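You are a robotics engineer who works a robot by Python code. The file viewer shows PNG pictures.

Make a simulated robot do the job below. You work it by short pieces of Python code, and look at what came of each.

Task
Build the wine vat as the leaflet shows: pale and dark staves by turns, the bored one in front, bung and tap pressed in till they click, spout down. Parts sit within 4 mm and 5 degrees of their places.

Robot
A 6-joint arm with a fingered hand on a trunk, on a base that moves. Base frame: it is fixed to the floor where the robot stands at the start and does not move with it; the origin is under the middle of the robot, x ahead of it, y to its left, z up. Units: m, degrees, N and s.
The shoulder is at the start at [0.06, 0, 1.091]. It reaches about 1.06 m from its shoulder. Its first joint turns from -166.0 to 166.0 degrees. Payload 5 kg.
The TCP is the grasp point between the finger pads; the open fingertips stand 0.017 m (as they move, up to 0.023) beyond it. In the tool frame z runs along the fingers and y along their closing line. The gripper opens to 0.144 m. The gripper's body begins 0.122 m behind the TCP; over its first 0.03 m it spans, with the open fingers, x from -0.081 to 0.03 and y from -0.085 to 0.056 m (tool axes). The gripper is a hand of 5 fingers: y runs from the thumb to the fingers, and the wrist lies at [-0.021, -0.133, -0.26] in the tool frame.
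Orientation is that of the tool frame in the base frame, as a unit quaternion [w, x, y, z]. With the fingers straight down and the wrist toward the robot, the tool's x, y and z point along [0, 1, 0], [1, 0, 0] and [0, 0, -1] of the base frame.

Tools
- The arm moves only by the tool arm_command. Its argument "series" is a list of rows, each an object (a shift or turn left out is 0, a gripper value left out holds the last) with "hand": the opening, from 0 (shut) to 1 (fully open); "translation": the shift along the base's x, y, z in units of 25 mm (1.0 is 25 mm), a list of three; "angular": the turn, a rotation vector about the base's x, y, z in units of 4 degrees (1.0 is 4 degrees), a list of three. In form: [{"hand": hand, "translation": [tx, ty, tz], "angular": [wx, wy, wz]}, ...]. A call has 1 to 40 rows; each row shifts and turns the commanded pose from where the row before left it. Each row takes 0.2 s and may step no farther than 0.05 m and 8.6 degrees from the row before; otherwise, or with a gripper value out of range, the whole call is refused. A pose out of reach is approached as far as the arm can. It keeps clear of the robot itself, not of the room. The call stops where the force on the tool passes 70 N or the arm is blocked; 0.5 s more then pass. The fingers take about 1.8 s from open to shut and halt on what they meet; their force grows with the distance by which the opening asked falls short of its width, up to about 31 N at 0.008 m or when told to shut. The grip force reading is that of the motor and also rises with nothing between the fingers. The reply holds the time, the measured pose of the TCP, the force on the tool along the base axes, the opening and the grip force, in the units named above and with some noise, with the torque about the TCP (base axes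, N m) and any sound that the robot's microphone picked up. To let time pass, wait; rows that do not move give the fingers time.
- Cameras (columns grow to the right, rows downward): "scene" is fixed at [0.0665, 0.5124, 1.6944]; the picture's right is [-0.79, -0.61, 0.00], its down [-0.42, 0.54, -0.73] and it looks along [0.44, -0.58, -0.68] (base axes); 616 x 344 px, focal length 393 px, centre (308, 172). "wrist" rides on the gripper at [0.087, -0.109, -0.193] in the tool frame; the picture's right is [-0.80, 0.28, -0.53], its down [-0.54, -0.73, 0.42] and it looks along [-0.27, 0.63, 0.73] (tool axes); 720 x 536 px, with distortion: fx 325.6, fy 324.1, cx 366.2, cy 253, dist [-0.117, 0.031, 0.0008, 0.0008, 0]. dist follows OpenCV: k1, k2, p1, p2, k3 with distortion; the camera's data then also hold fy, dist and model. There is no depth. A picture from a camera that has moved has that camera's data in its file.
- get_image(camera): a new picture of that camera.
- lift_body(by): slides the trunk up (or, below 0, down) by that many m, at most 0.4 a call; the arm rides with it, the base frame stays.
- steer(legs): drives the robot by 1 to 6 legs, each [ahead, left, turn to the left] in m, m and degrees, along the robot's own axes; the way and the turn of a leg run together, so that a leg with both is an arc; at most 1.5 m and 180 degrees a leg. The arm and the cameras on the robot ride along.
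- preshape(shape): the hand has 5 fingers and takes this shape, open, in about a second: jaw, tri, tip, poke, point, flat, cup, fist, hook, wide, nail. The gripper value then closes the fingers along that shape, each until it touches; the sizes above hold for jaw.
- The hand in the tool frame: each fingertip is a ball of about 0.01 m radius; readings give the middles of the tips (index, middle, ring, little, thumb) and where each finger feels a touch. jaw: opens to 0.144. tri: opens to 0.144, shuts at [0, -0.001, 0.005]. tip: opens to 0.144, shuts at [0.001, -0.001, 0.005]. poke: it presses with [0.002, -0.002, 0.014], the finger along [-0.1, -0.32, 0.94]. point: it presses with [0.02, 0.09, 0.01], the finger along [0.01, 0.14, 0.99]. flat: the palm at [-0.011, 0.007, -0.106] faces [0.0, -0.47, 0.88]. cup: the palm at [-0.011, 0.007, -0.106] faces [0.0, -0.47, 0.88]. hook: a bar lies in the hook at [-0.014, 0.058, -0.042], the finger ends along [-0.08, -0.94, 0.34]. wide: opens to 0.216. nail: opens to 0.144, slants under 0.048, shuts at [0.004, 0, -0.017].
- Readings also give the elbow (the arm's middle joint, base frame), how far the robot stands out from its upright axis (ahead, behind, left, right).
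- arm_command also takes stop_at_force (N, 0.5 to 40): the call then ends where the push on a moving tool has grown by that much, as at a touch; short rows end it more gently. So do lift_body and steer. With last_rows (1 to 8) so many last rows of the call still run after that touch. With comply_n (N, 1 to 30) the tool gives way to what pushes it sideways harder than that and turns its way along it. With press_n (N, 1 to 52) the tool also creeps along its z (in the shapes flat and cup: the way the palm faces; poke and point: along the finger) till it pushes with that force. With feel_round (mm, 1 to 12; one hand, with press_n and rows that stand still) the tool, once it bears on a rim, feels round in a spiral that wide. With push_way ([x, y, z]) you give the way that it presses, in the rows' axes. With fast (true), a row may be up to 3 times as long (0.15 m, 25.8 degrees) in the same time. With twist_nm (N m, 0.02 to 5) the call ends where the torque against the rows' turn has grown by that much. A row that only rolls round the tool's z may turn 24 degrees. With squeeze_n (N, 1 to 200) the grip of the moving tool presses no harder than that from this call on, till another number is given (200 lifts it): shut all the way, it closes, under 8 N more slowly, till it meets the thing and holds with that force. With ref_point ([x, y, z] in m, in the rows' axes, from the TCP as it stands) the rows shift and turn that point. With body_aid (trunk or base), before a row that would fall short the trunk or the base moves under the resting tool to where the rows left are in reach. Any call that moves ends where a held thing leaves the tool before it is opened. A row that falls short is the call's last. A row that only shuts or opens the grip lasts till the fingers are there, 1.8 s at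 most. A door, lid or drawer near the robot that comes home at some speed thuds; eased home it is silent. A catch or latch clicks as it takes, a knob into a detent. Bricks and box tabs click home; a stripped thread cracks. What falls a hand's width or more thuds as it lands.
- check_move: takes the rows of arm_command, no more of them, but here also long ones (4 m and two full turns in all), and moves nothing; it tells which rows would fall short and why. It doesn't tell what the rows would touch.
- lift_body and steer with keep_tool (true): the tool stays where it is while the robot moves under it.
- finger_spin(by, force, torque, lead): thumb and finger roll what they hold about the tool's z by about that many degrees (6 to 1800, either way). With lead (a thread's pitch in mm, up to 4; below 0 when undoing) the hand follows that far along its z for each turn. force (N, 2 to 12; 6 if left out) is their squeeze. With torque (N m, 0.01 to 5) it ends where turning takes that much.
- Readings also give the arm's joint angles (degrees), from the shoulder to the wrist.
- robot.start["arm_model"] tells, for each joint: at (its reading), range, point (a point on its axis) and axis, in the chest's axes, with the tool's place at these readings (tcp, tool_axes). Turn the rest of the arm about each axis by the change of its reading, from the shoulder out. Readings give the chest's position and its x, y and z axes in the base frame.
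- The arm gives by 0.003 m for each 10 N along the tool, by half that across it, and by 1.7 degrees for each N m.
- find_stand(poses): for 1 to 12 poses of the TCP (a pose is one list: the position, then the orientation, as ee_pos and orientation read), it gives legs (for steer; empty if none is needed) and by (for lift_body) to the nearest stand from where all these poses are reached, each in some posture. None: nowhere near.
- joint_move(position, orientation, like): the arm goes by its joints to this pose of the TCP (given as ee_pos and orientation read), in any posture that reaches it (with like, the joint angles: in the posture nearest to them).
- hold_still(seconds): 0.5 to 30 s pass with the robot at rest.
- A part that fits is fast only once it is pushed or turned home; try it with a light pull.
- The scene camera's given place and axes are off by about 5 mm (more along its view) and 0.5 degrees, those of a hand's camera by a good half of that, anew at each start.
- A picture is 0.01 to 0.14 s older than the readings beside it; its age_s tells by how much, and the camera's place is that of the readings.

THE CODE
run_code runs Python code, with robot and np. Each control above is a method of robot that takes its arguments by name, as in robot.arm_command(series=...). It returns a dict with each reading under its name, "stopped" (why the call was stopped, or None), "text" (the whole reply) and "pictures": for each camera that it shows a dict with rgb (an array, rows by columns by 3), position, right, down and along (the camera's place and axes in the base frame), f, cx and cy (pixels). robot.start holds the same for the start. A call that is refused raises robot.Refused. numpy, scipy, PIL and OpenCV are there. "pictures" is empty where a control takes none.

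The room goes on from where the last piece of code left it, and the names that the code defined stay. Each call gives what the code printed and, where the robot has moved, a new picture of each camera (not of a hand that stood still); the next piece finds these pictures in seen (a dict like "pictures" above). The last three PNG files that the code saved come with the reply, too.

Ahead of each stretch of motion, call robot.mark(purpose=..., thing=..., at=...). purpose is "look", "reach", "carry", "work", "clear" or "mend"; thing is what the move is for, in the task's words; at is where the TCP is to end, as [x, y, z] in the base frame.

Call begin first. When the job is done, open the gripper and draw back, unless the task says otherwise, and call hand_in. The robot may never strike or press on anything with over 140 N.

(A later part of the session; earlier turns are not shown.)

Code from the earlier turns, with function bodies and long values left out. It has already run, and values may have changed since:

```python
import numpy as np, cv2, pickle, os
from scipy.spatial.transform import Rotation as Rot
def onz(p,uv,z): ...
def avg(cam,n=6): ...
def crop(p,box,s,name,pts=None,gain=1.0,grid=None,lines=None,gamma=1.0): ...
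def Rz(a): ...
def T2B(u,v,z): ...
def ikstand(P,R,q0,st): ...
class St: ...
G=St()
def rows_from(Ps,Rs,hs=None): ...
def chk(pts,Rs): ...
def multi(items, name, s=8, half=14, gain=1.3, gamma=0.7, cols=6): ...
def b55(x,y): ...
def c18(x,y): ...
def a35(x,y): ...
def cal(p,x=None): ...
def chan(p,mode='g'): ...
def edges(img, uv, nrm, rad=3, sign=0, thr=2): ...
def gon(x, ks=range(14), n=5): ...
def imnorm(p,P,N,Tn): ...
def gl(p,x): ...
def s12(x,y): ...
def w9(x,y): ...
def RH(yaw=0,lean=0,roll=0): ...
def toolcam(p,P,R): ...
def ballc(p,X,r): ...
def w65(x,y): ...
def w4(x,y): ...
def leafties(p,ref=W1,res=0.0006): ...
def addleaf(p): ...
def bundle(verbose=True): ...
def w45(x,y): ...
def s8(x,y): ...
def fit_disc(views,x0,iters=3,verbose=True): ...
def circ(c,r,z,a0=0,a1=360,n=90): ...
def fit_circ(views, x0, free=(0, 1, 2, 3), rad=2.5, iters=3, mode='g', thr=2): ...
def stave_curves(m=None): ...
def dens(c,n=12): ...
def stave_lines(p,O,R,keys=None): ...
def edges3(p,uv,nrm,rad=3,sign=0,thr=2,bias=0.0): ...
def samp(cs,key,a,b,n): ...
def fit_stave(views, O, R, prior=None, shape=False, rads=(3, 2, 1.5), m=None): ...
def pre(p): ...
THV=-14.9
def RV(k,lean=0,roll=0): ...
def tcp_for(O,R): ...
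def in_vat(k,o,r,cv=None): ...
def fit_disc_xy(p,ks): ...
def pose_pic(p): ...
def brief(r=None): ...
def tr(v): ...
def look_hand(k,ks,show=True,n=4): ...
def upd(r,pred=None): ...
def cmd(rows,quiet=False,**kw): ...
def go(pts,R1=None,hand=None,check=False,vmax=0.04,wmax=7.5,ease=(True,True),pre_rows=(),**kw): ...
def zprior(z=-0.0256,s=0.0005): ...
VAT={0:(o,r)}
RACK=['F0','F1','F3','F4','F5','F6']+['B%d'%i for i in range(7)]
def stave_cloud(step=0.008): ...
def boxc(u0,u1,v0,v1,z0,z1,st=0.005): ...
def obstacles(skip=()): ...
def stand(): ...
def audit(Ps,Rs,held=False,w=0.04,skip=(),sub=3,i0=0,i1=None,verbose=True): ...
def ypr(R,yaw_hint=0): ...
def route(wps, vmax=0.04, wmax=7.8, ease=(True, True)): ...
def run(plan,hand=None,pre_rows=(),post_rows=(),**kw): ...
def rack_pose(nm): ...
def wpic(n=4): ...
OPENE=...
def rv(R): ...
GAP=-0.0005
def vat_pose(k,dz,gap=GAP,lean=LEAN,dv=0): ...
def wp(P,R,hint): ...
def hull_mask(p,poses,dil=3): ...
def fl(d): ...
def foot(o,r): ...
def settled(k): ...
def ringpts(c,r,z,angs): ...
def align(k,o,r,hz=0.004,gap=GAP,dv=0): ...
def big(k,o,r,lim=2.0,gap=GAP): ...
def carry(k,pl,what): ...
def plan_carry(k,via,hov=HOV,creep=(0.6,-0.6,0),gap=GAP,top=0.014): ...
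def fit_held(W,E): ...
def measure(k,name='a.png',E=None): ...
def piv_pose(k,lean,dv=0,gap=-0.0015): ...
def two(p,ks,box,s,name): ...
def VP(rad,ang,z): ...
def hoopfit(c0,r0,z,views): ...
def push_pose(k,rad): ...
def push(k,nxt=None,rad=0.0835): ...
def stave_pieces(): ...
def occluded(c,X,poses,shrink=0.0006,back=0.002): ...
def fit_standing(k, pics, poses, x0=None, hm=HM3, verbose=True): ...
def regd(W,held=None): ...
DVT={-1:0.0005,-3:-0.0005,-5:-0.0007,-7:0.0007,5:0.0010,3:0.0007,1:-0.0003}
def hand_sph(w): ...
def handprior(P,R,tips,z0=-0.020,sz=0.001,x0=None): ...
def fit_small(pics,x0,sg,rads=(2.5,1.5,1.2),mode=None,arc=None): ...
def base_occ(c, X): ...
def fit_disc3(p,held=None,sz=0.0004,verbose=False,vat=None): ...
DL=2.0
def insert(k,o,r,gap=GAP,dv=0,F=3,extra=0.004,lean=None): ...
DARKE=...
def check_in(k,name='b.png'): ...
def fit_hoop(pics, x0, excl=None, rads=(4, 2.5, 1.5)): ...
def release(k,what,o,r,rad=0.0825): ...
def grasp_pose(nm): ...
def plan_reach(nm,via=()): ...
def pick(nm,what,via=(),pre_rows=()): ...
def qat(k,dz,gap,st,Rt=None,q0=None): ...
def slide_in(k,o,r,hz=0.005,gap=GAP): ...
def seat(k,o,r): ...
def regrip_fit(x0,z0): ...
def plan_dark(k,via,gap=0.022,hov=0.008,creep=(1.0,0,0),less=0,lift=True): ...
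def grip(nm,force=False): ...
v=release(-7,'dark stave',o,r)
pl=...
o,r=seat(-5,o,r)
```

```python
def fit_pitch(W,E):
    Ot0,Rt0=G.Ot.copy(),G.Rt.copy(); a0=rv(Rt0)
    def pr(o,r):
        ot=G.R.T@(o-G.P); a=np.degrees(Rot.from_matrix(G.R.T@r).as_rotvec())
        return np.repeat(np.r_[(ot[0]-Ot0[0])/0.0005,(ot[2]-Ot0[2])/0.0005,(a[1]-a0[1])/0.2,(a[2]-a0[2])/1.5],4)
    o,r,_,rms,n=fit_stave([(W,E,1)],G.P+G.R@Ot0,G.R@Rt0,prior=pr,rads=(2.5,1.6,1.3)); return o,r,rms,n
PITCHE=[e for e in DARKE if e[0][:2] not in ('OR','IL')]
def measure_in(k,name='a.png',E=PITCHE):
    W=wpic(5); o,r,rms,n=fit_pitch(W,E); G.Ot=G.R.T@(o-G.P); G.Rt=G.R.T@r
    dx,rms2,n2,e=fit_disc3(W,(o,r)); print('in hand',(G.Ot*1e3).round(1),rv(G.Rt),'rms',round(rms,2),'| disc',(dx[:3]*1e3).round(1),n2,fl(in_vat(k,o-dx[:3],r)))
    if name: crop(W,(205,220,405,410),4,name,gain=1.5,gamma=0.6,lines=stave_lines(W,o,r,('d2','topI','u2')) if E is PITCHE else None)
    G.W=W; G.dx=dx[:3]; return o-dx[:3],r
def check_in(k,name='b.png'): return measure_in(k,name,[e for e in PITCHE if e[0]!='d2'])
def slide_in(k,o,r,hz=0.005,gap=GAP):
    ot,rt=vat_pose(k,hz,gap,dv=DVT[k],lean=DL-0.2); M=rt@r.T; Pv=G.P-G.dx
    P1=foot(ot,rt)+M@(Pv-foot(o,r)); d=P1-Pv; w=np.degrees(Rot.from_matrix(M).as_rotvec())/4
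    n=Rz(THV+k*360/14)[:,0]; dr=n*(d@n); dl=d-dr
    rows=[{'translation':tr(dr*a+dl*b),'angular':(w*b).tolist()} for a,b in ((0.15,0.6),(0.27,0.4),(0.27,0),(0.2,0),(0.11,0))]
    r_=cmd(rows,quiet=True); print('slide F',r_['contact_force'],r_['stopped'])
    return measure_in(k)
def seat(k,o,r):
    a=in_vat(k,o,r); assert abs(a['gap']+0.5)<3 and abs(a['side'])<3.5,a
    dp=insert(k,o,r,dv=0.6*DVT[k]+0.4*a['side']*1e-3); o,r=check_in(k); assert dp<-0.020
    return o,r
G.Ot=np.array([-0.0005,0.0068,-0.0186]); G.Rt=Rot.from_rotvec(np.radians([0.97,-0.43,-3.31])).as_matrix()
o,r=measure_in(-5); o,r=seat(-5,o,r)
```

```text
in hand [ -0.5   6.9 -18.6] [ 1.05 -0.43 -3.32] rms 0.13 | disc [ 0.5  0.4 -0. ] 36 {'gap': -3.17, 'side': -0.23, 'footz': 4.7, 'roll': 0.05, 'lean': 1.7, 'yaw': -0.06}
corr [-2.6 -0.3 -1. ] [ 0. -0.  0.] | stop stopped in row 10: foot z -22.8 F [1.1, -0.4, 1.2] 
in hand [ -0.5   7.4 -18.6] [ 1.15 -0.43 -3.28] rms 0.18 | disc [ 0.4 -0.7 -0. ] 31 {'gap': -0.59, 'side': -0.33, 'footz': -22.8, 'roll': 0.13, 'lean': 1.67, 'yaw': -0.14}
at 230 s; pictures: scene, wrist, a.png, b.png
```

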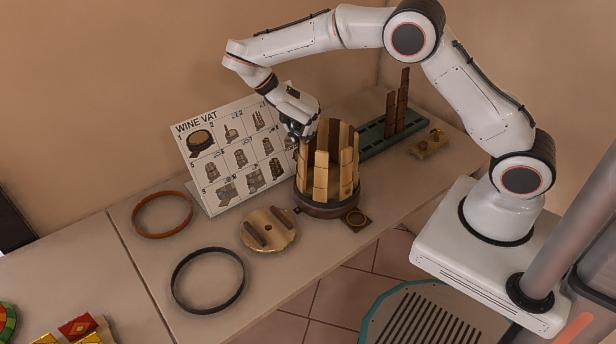

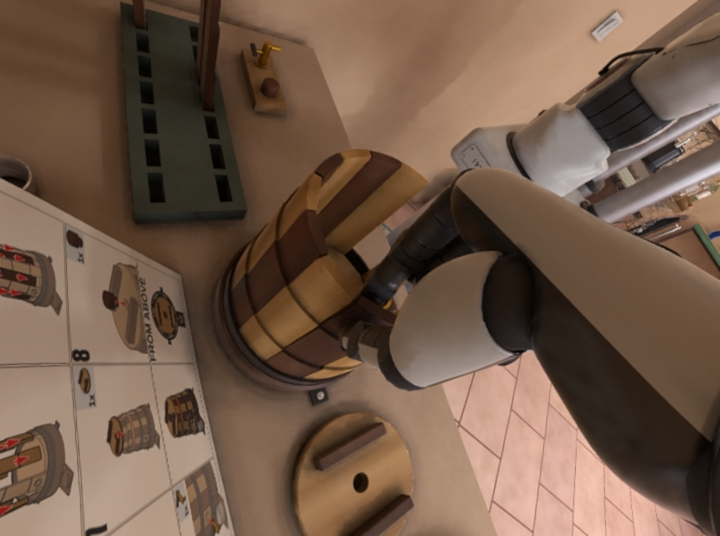

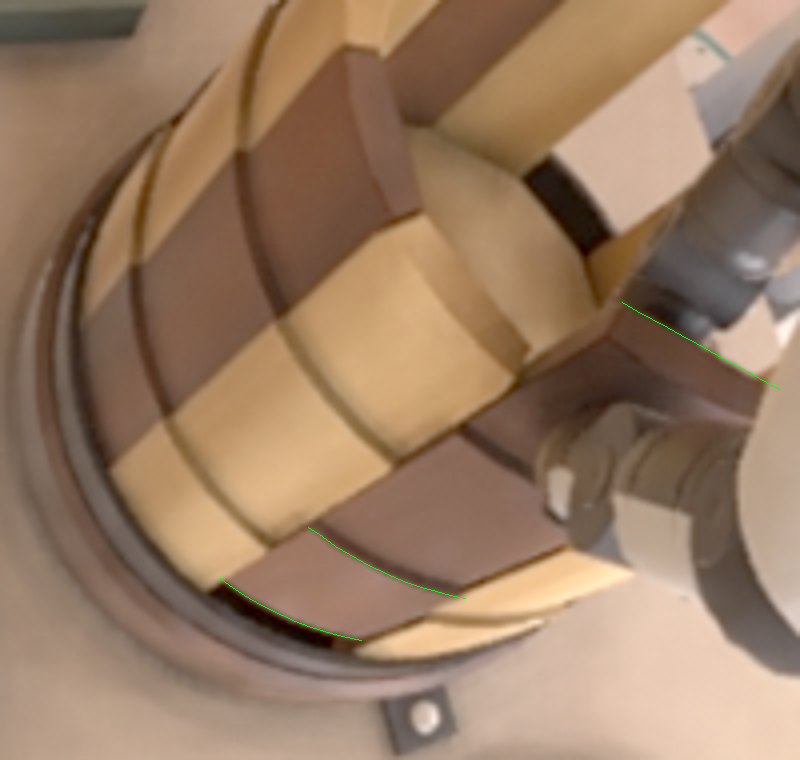

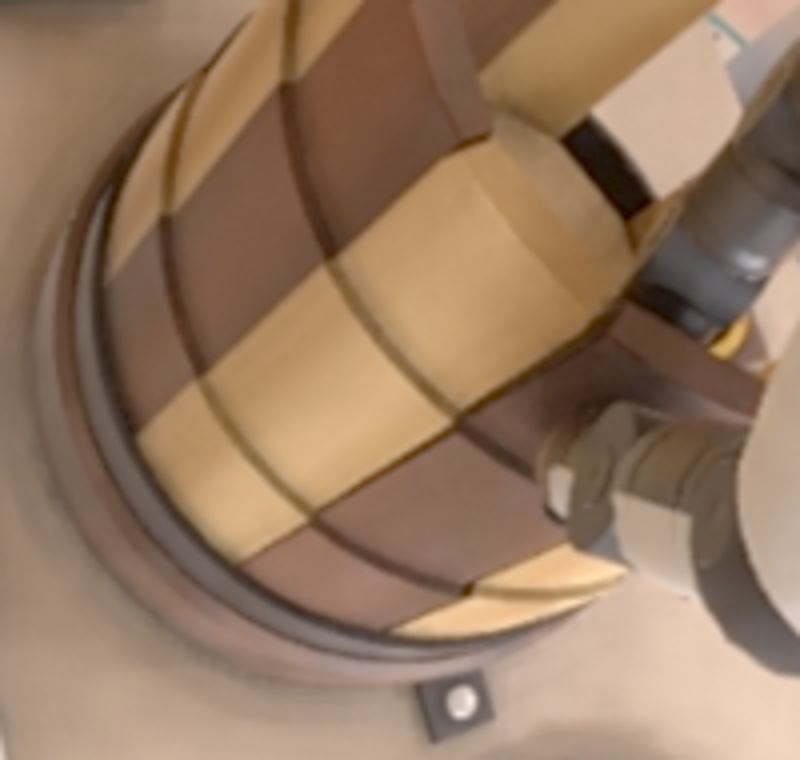

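```python
v=release(-5,'dark stave',o,r)
W,o,r=pick('B6','dark stave',v+[(T2B(0.09,-0.06,1.045),-90),(T2B(0.15,-0.35,1.04),-20)])
pl=plan_dark(-3,[(T2B(0.17,-0.50,1.012),-3),(T2B(0.152,-0.2,1.03),-30),(T2B(0.146,-0.03,1.03),-50),(T2B(0.112,0.08,1.03),-62),(T2B(0.04,0.132,1.03),-72)],gap=0.025,creep=(0.4,0,0)); a=audit(pl[0],pl[1],held=True,w=0.008)
print(robot.check_move(series=rows_from(pl[0],pl[1])[:40])['text'].split('\n')[0])
```

```text
lever 7.4 [-0.3, -1.4, 1.0]
reach clear 4 14 margin 33
t 239.0 stop None T [ 0.1706 -0.5229  0.9471] F [0.2, -0.2, -0.1]  M [0.0, 0.02, 0.02] w 0.0395 ff 0.0 q [53, 45, 0, 72, 17, 48, -69]
   err mm [ 0.   0.1 -0.2] deg [-0.05  0.2   0.02] rows 24
before closing: at pads [-2.1  1.7  5.4] rot [-1.12 -0.04  0.16] rms 0.36 49
w 0.0063 ff 20.1
in hand [ -1.4   1.5 -19.6] [-0.85 -0.76 -1.99] rms 0.33 45
clear: 0(rack) 0(rack) 26 45 51 51 48 46 53 60 60 60 35 19 20 13(k-7) 8(k-6) 11(k-6) 22 30 31 19 15 8(h:k-4)
margin min 40.3 minJ5 31.0 max dq [ 5.  5.  0.  8. 10.  7. 15.] end [-27.  19.   0. 103. -58.  94. 105.]
every row is in reach
at 241 s; pictures: scene, wrist
```

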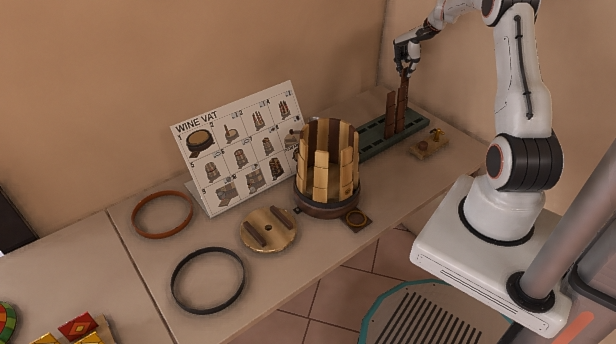

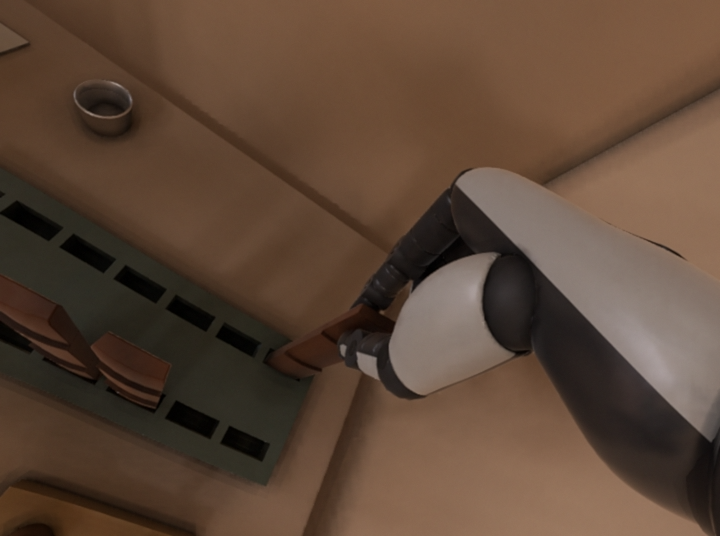

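```python
pl=plan_dark(-3,[(T2B(0.17,-0.50,1.012),-3),(T2B(0.16,-0.2,1.05),-30),(T2B(0.158,-0.03,1.06),-52),(T2B(0.135,0.075,1.055),-64),(T2B(0.05,0.135,1.035),-73)],gap=0.025,creep=(0.6,0,0)); a=audit(pl[0],pl[1],held=True,w=0.008)
assert min(x[0] for x in a[3:-2])>0.016
o,r=carry(-3,pl,'dark stave')
```

```text
clear: 0(rack) 0(rack) 27 49 55 52 50 50 60 77 80 60 32 25 26 26 25 33 42 43 32 20 15 8(h:k-4)
margin min 43.2 minJ5 34.0 max dq [ 5.  6.  0.  7.  9.  8. 15.] end [-27.  19.   0. 103. -58.  94. 105.]
t 246.9 stop None T [-0.0218  0.0982  1.0165] F [0.1, -0.5, -1.1]  M [-0.01, 0.04, -0.01] w 0.0061 ff 20.4 q [-27, 20, 0, 103, -58, 93, 105]
   err mm [ 0.7 -0.4 -1.1] deg [-0.01 -0.06  0.01] rows 24
in hand [ -1.3   1.8 -19.8] [ 0.51 -1.24 -2.77] rms 0.33 65 | disc [-1.5  0.5  0. ] 0.13 25
{'gap': 26.43, 'side': 0.34, 'footz': 7.2, 'roll': -0.41, 'lean': 2.75, 'yaw': 0.8}
at 247 s; pictures: scene, wrist, a.png
```

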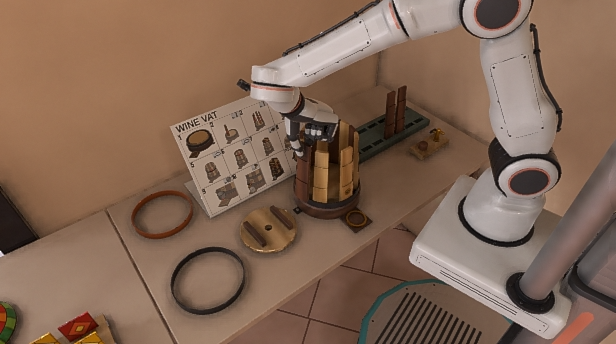

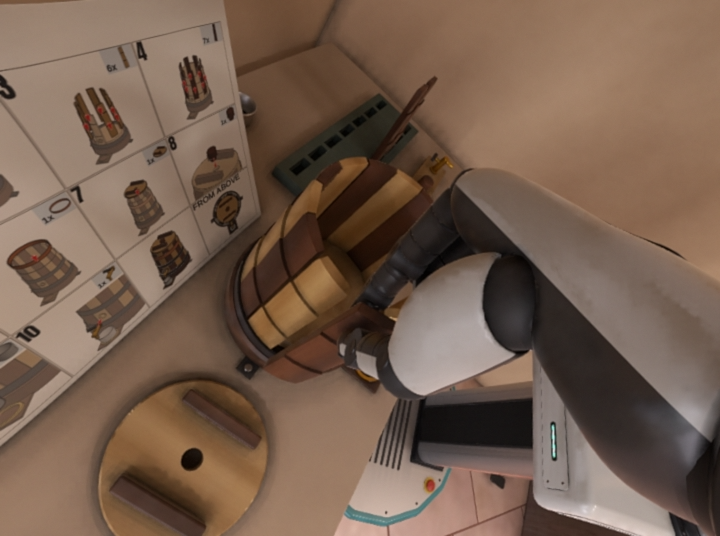

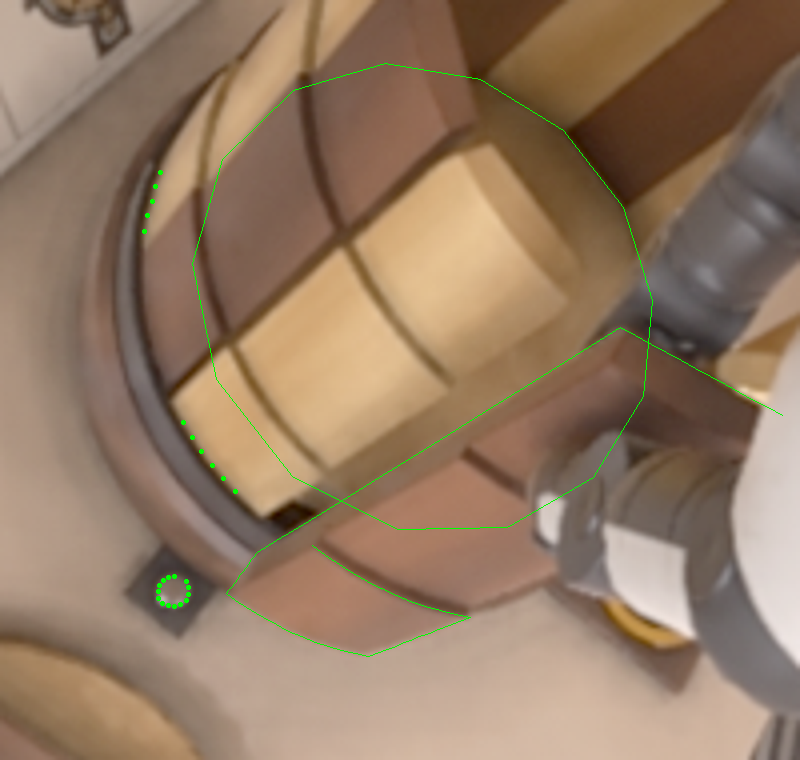

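```python
DVT[-3]=0.0
o,r=slide_in(-3,o,r)
```

```text
slide F [0.0, -0.3, -1.1] None
in hand [ -1.3   2.6 -19.8] [ 1.73 -1.24 -2.53] rms 0.25 | disc [ 0.4 -0.1  0. ] 34 {'gap': 3.17, 'side': -2.35, 'footz': 5.1, 'roll': -0.07, 'lean': 3.02, 'yaw': -0.24}
at 248 s; pictures: scene, wrist, a.png
```

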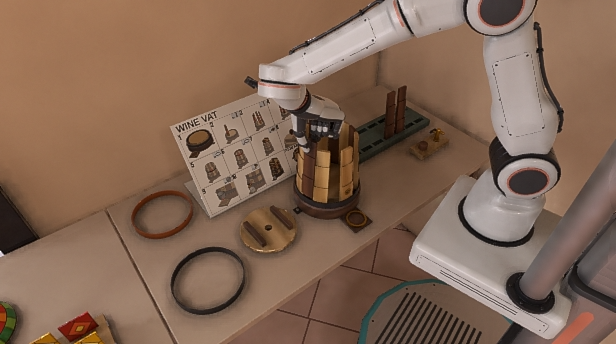

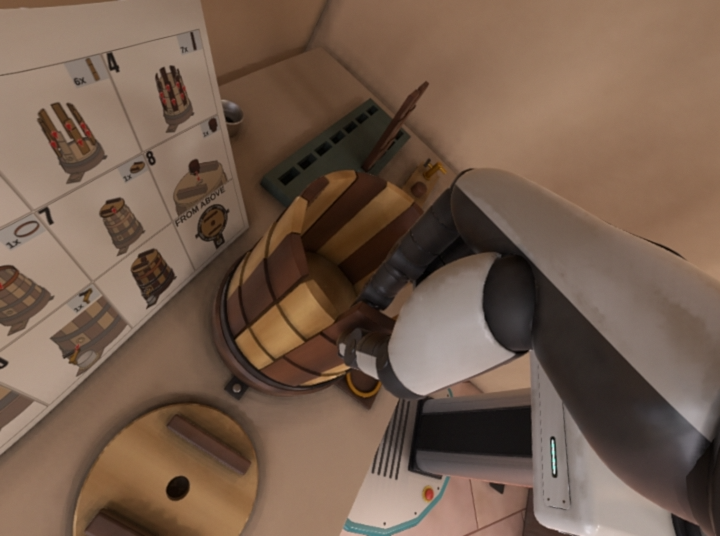

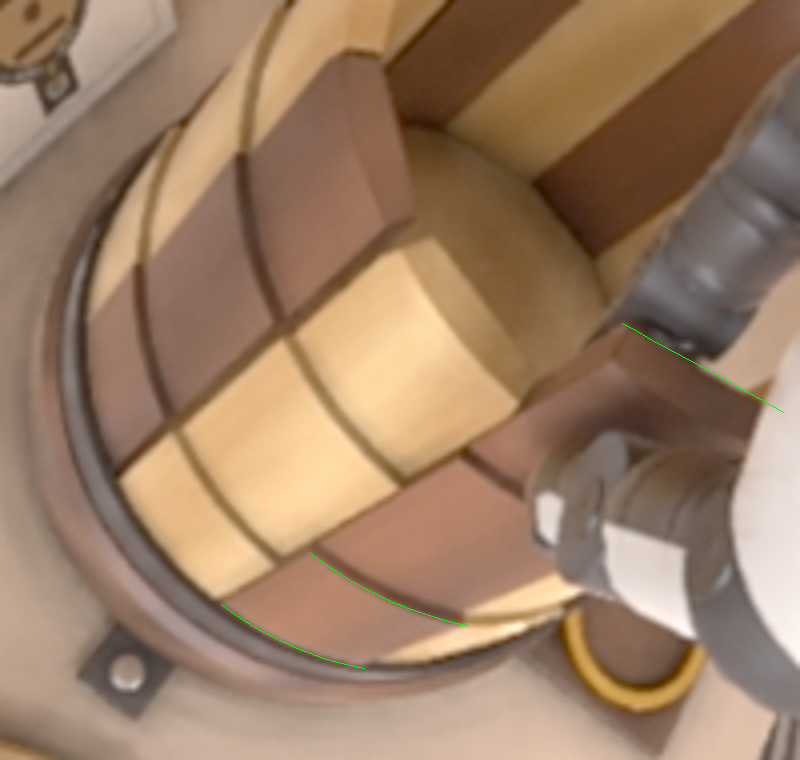

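```python
def align_in(k,o,r,hz=0.004,gap=GAP,dv=0,lean=1.8):
    ot,rt=vat_pose(k,hz,gap,dv=dv,lean=lean); M=rt@r.T; Pv=G.P-G.dx
    P1=foot(ot,rt)+M@(Pv-foot(o,r)); d=P1-Pv; w=np.degrees(Rot.from_matrix(M).as_rotvec())/4
    r_=cmd([{'translation':tr(d*f),'angular':(w*f).tolist()} for f in (0.4,0.35,0.25)],quiet=True); print(r_['contact_force'])
    return measure_in(k)
o,r=align_in(-3,o,r,dv=-0.0005)
```

```text
[-0.6, 1.4, -0.6]
in hand [ -1.3   2.9 -19.8] [ 2.29 -1.25 -2.12] rms 0.26 | disc [-0.2 -0.7  0. ] 37 {'gap': 2.24, 'side': 0.26, 'footz': 4.5, 'roll': 0.03, 'lean': 2.32, 'yaw': -0.49}
at 249 s; pictures: scene, wrist, a.png
```

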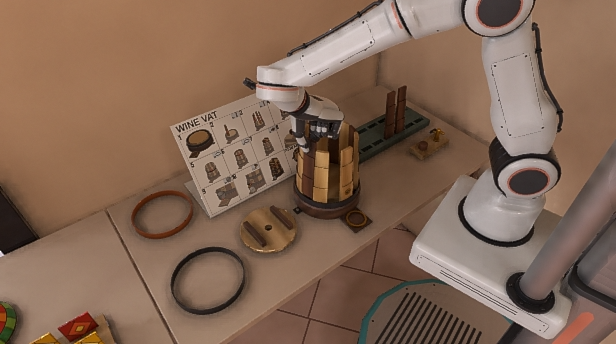

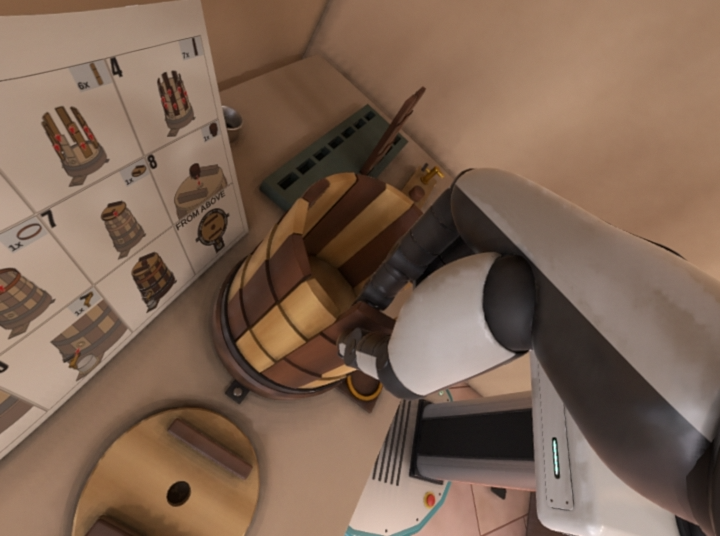

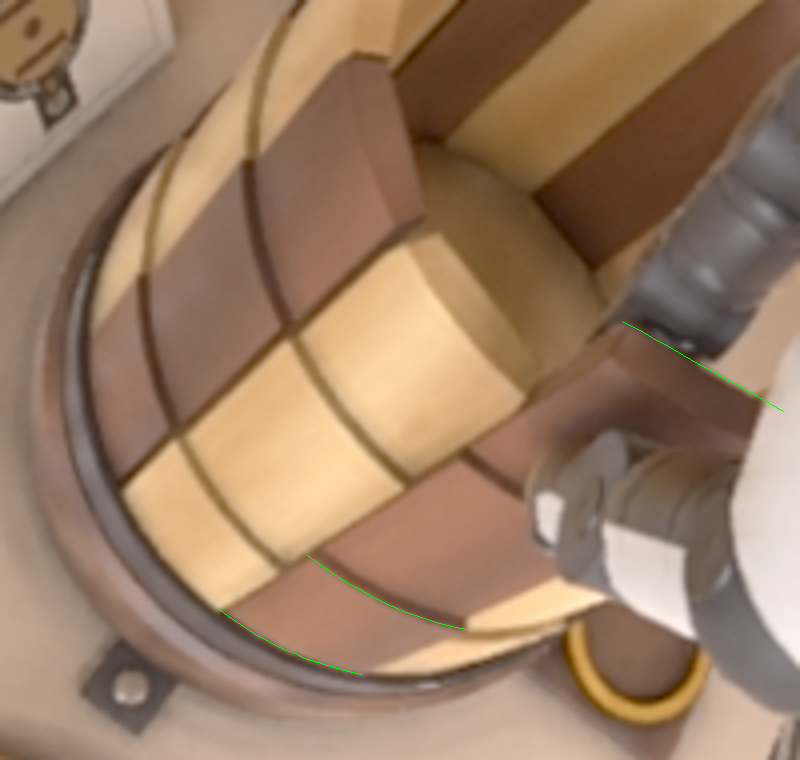

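```python
k=-3; Q=Rz(THV+k*360/14)
robot.mark(purpose='work',thing='dark stave',at=G.P.tolist())
w=Q@np.array([0,-1.3,0])/4
rows=[{'translation':tr([0,0,0.010]),'angular':(w*0.4).tolist(),'hand':0.0},{'translation':tr([0,0,0.010]),'angular':(w*0.6).tolist()},{'translation':tr([0,0,0.004])}]+[{'translation':tr([0,0,-0.006])}]*4+[{},{}]
r_=cmd(rows,squeeze_n=31)
o,r=measure_in(-3)
```

```text
t 250.9 stop None T [-0.0169  0.0754  1.014 ] F [0.6, 0.7, -1.0] [0.28, -0.26, -0.93] M [0.02, -0.04, 0.04] w 0.0038 ff 30.9 q [-26, 20, 0, 105, -62, 94, 106]
   err mm [-0.1  0.1  0.2] deg [-0.01 -0.03  0.11] rows 9
in hand [ -1.3   3.2 -19.9] [ 2.63 -1.25 -1.99] rms 0.31 | disc [-0.6 -0.1  0. ] 41 {'gap': -1.63, 'side': 0.73, 'footz': 4.7, 'roll': 0.07, 'lean': 1.35, 'yaw': -0.5}
at 251 s; pictures: scene, wrist, a.png
```

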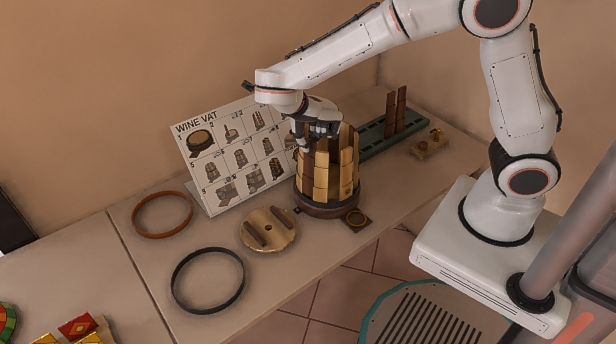

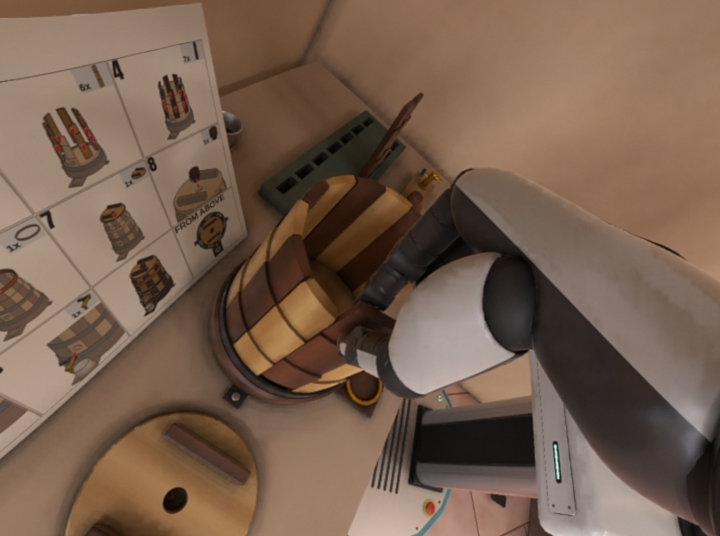

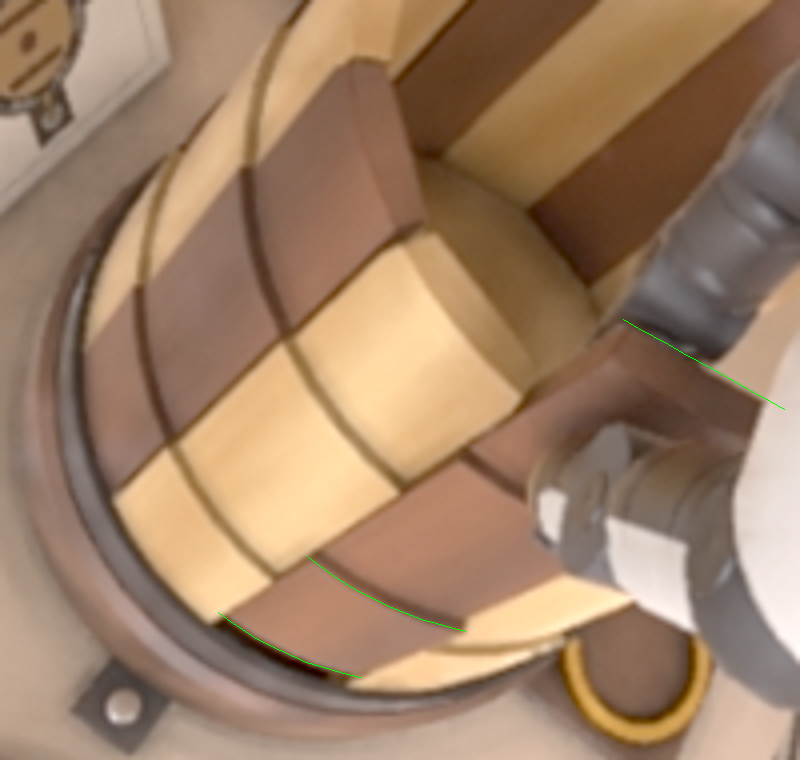

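```python
robot.mark(purpose='carry',thing='dark stave',at=(G.P-np.array([0,0,0.028])).tolist())
dp=insert(-3,o,r,gap=-0.0008,dv=0.0005,lean=1.6,F=4); o,r=check_in(-3)
S=avg('scene',5); crop(S,(285,110,375,225),8,'a.png',gain=1.4,gamma=0.7)
```

```text
corr [-0.8 -0.2 -1. ] [0. 0. 0.] | stop stopped in row 10: foot z -24.1 F [-0.2, -0.7, 0.1] 
in hand [ -1.3   3.3 -19.9] [ 2.51 -1.25 -1.94] rms 0.3 | disc [-0.3  0.5  0. ] 39 {'gap': -1.07, 'side': 0.49, 'footz': -24.1, 'roll': 0.13, 'lean': 1.28, 'yaw': -0.39}
at 254 s; pictures: scene, wrist, b.png, a.png
```

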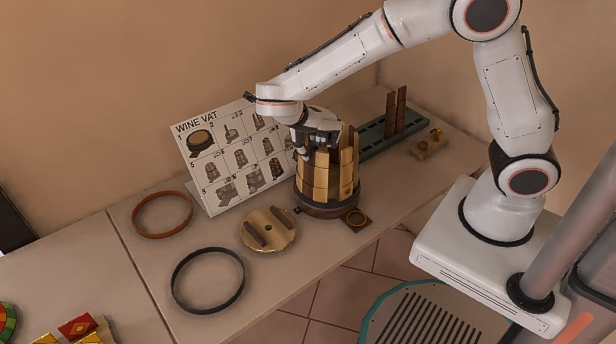

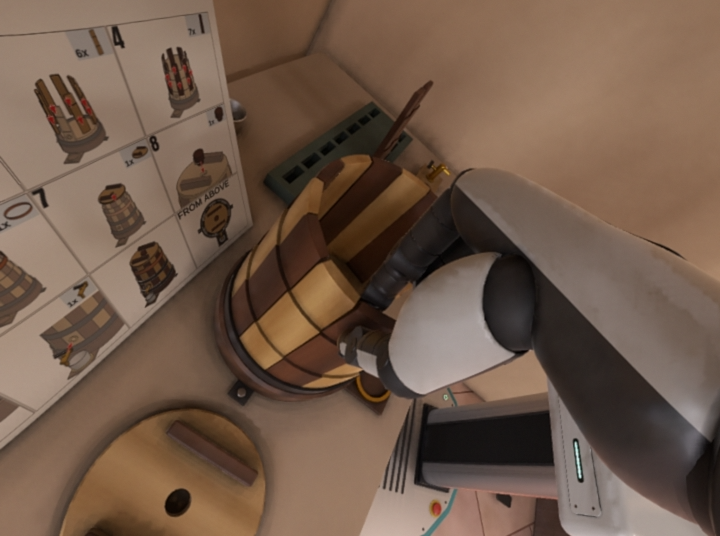

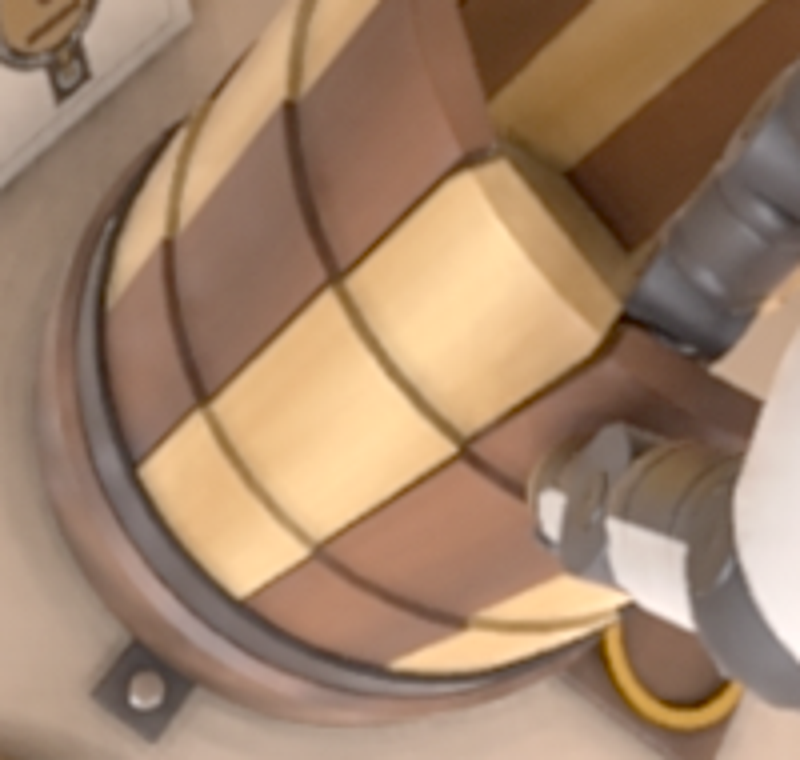

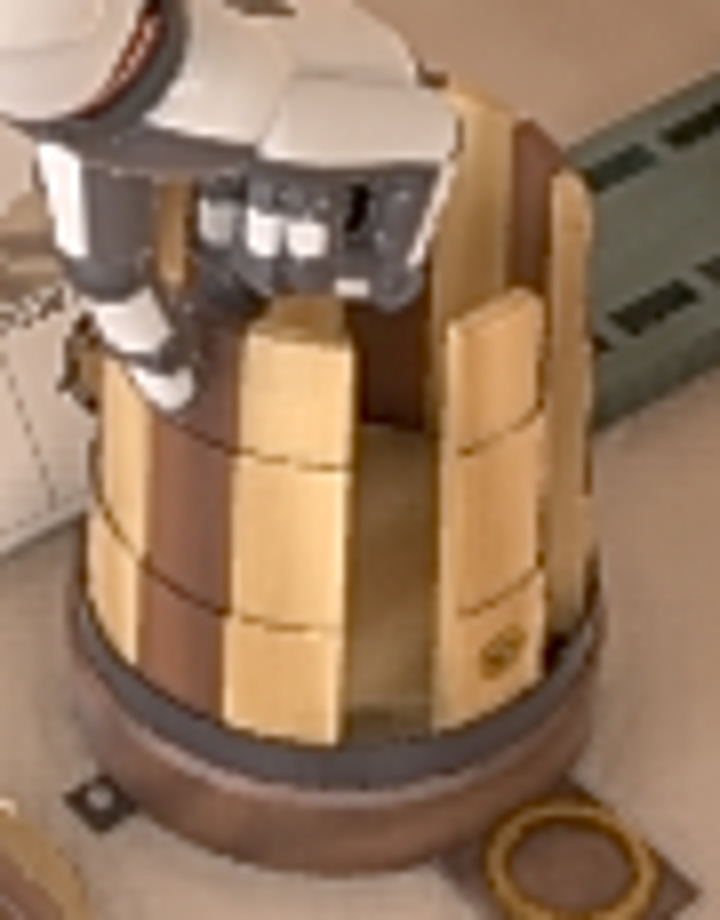

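```python
st0=list(stand())
for back,l in ((0,0.06),(0,0.0),(0.05,0.06),(0.07,0.06),(0.05,0.0)):
    st=list(st0); st[0]-=back; st[3]=l; out=[]
    for P,y in ((T2B(-0.09,-0.11,1.03),-10),(T2B(-0.135,-0.03,1.03),-25),(T2B(-0.11,0.05,1.02),-26),(T2B(-0.105,-0.05,1.025),26),(T2B(-0.07,-0.035,0.985),26),(T2B(0.088,-0.41,0.947),0)):
        q,e=ikstand(P,RH(y,2),[0,-20,0,135,0,40,0.],st); out.append((int(q[1]),int(q[3]),int(q[5])))
    print(back,l,out)
```

```text
0 0.06 [(-26, 149, 28), (-26, 149, 53), (-11, 139, 56), (-24, 148, 30), (-12, 145, 20), (25, 106, 30)]
0 0.0 [(-31, 143, 40), (-31, 143, 63), (-17, 134, 65), (-29, 142, 42), (-19, 141, 31), (19, 104, 37)]
0.05 0.06 [(-16, 141, 26), (-17, 142, 49), (-4, 132, 54), (-14, 141, 27), (-3, 137, 19), (29, 99, 30)]
0.07 0.06 [(-13, 138, 25), (-13, 139, 48), (-1, 129, 53), (-11, 138, 26), (0, 134, 19), (31, 96, 30)]
0.05 0.0 [(-21, 136, 37), (-22, 137, 58), (-9, 127, 62), (-19, 136, 38), (-10, 134, 29), (24, 97, 36)]
at 254 s; pictures: none, as the robot has not moved
```

```python
w=G.Whov[-8]; crop(w,(40,0,340,200),4,'a.png',gain=1.4,gamma=0.7,grid=20)
print(onz(cal(w),[(130,82),(146,86),(118,70),(60,105),(49,140)],0.0))
```

```text
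[[-0.7217 -0.3857  0.    ]
 [-0.7083 -0.3247  0.    ]
 [-0.7866 -0.4276  0.    ]
 [-0.5539 -0.626   0.    ]
 [-0.383  -0.6586  0.    ]]
at 254 s; pictures: a.png
```

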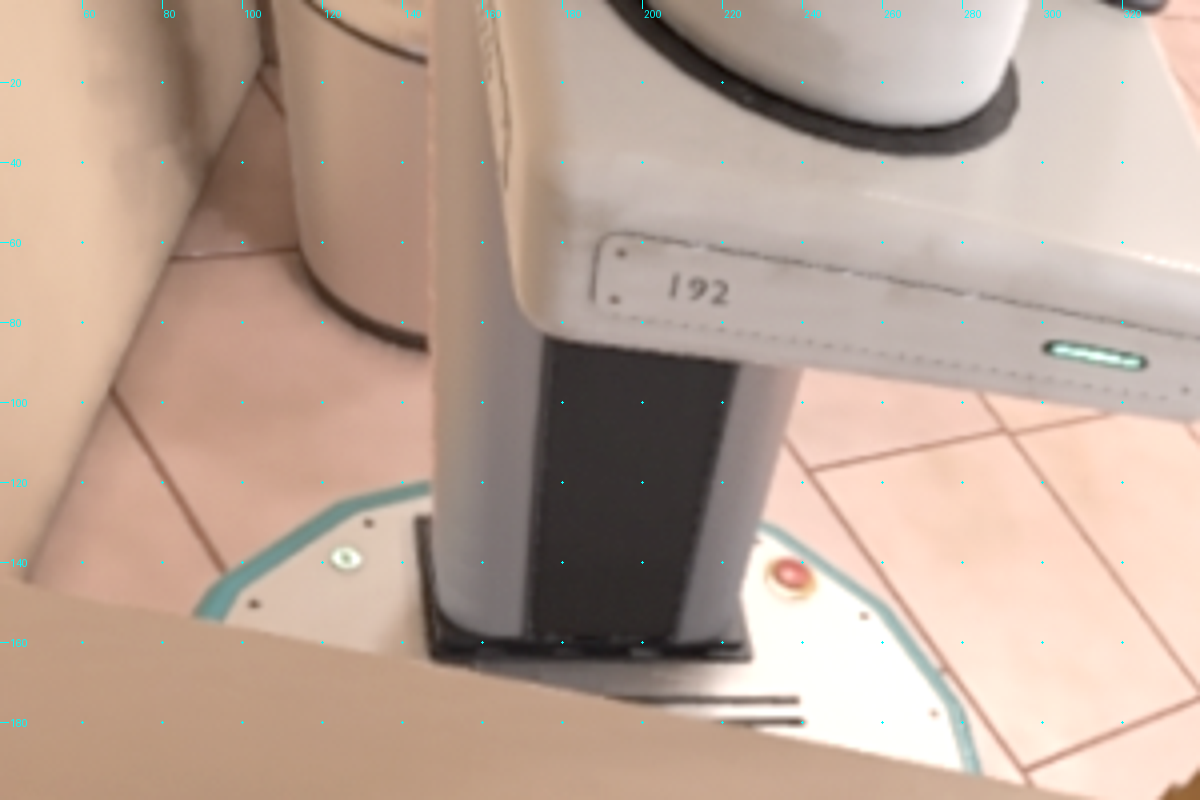

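```python
v=release(-3,'dark stave',o,r)
VAT[-4]=piv_pose(-4,2.2,dv=0.0005); VAT[-2]=piv_pose(-2,2.2,dv=0.001)
go([v[0][0]+np.array([0,0,0.012])],vmax=0.03)
robot.mark(purpose='reach',thing='dark stave',at=grasp_pose('F3')[0].tolist())
upd(robot.steer(legs=[[-0.06,0,0]])); brief(); print(stand())
Wq=wpic(4); Sq=avg('scene',5)
W,o,r=pick('F3','dark stave',[(T2B(-0.01,-0.12,1.045),-35)])
pl=plan_dark(-1,[(T2B(0.055,-0.345,1.01),-2),(T2B(-0.04,-0.2,1.03),-10),(T2B(-0.112,-0.08,1.03),-18),(T2B(-0.132,0.0,1.03),-23)],gap=0.025,creep=(0.6,0,0)); a=audit(pl[0],pl[1],held=True,w=0.008)
print(robot.check_move(series=rows_from(pl[0],pl[1])[:40])['text'].split('\n')[0])
Wq=regd(Wq); crop(Wq,(200,150,480,440),4,'a.png',gain=1.4,gamma=0.7,lines=[l for k in VAT for l in stave_lines(Wq,*piv_pose(k,2.1,dv=0.001),keys=('topI','eTL','eTR','u0'))])
```

```text
lever 6.6 [-0.5, -2.2, 2.8]
t 258.3 stop None T [-0.0181  0.0796  1.0387] F [-0.4, 0.0, 0.5]  M [0.02, -0.02, 0.0] w 0.0411 ff 0.0 q [-26, 18, 0, 103, -63, 98, 104]
   err mm [-0.  -0.6 -0.4] deg [ 0.03 -0.03 -0.01] rows 4
t 259.3 stop None T [-0.075   0.0653  1.0385] F [1.0, 0.1, -0.3]  M [-0.01, 0.05, 0.01] w 0.0411 ff 0.1 q [-27, 18, 0, 103, -63, 98, 104]
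(-0.0363, -0.2386, np.float64(0.20053440944962445), 0.06040000000000001)
reach clear 24 14 margin 22
t 263.7 stop None T [ 0.0857 -0.3562  0.9476] F [0.0, -0.1, 0.4]  M [0.0, 0.03, -0.05] w 0.041 ff 0.0 q [40, 28, 0, 101, 24, 29, -58]
   err mm [-0.  -0.3  0.3] deg [-0.01  0.04 -0.02] rows 16
before closing: at pads [0.2 2.1 5.9] rot [-0.79 -0.38  0.38] rms 0.3 48
w 0.0064 ff 20.2
in hand [  0.9   1.7 -19.2] [-0.58 -0.77 -1.8 ] rms 0.19 46
clear: 0(rack) 1(rack) 17 44 56 70 84 71 52 39 30 25 26 24 18 8(base)
margin min 5.1 minJ5 24.0 max dq [ 9.  7.  0.  7. 12.  7. 17.] end [-22.  -1.   0. 129. -60.  53.  83.]
every row is in reach
reg [-0.4  0.1  0. ] 0.13 41
at 266 s; pictures: scene, wrist, a.png
```

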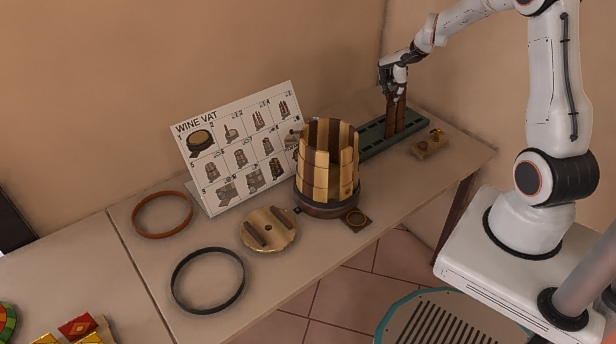

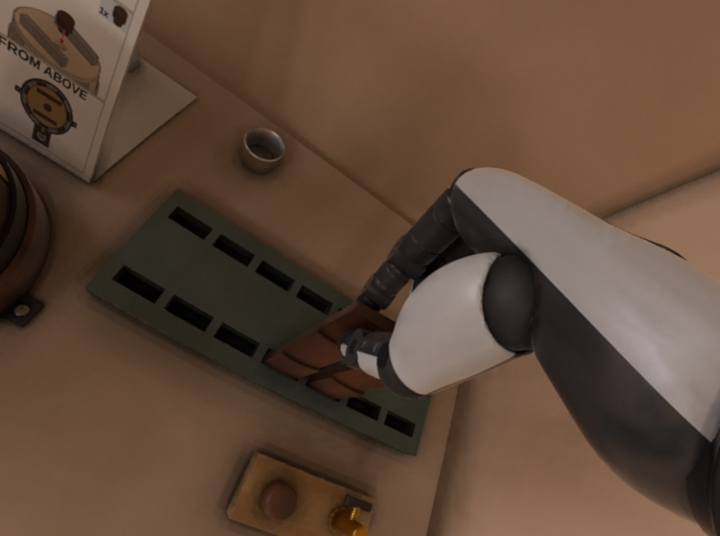

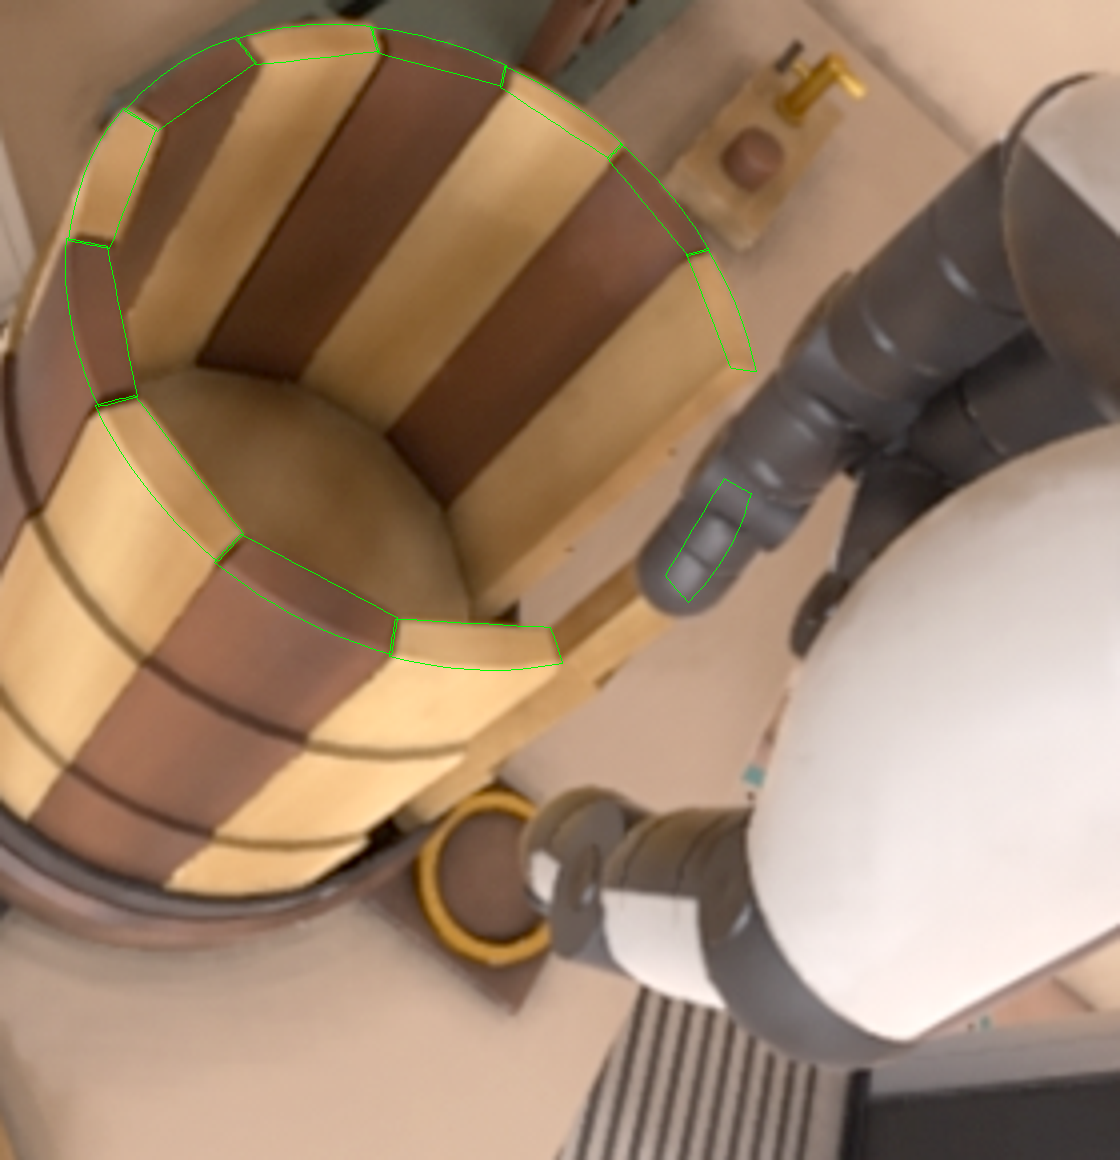

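```python
DVT[-1]=0.0; Wring=Wq; WF3=W
o,r=carry(-1,pl,'dark stave'); os.remove('a.png')
a=in_vat(-1,o,r); assert abs(a['side'])<6 and abs(a['gap']-25)<7
o,r=slide_in(-1,o,r)
```

```text
t 270.2 stop None T [-0.0924  0.0443  1.0175] F [0.5, 0.5, -0.9]  M [-0.02, 0.0, 0.04] w 0.0062 ff 20.3 q [-22, -1, 0, 129, -60, 53, 82]
   err mm [ 0.2  0.3 -0.5] deg [ 0.05  0.11 -0.  ] rows 16
in hand [  0.9   2.2 -19.2] [ 0.39 -0.73 -2.26] rms 0.29 66 | disc [-0.8 -0.6 -0. ] 0.1 49
{'gap': 25.94, 'side': 1.9, 'footz': 7.6, 'roll': 0.01, 'lean': 2.48, 'yaw': 0.44}
slide F [-0.2, -0.6, -0.8] None
in hand [  0.9   2.4 -19.2] [ 0.62 -0.72 -2.3 ] rms 0.22 | disc [-1.  -0.5 -0. ] 55 {'gap': -0.47, 'side': -0.14, 'footz': 5.3, 'roll': 0.04, 'lean': 1.91, 'yaw': 0.08}
at 272 s; pictures: scene, wrist, a.png
```

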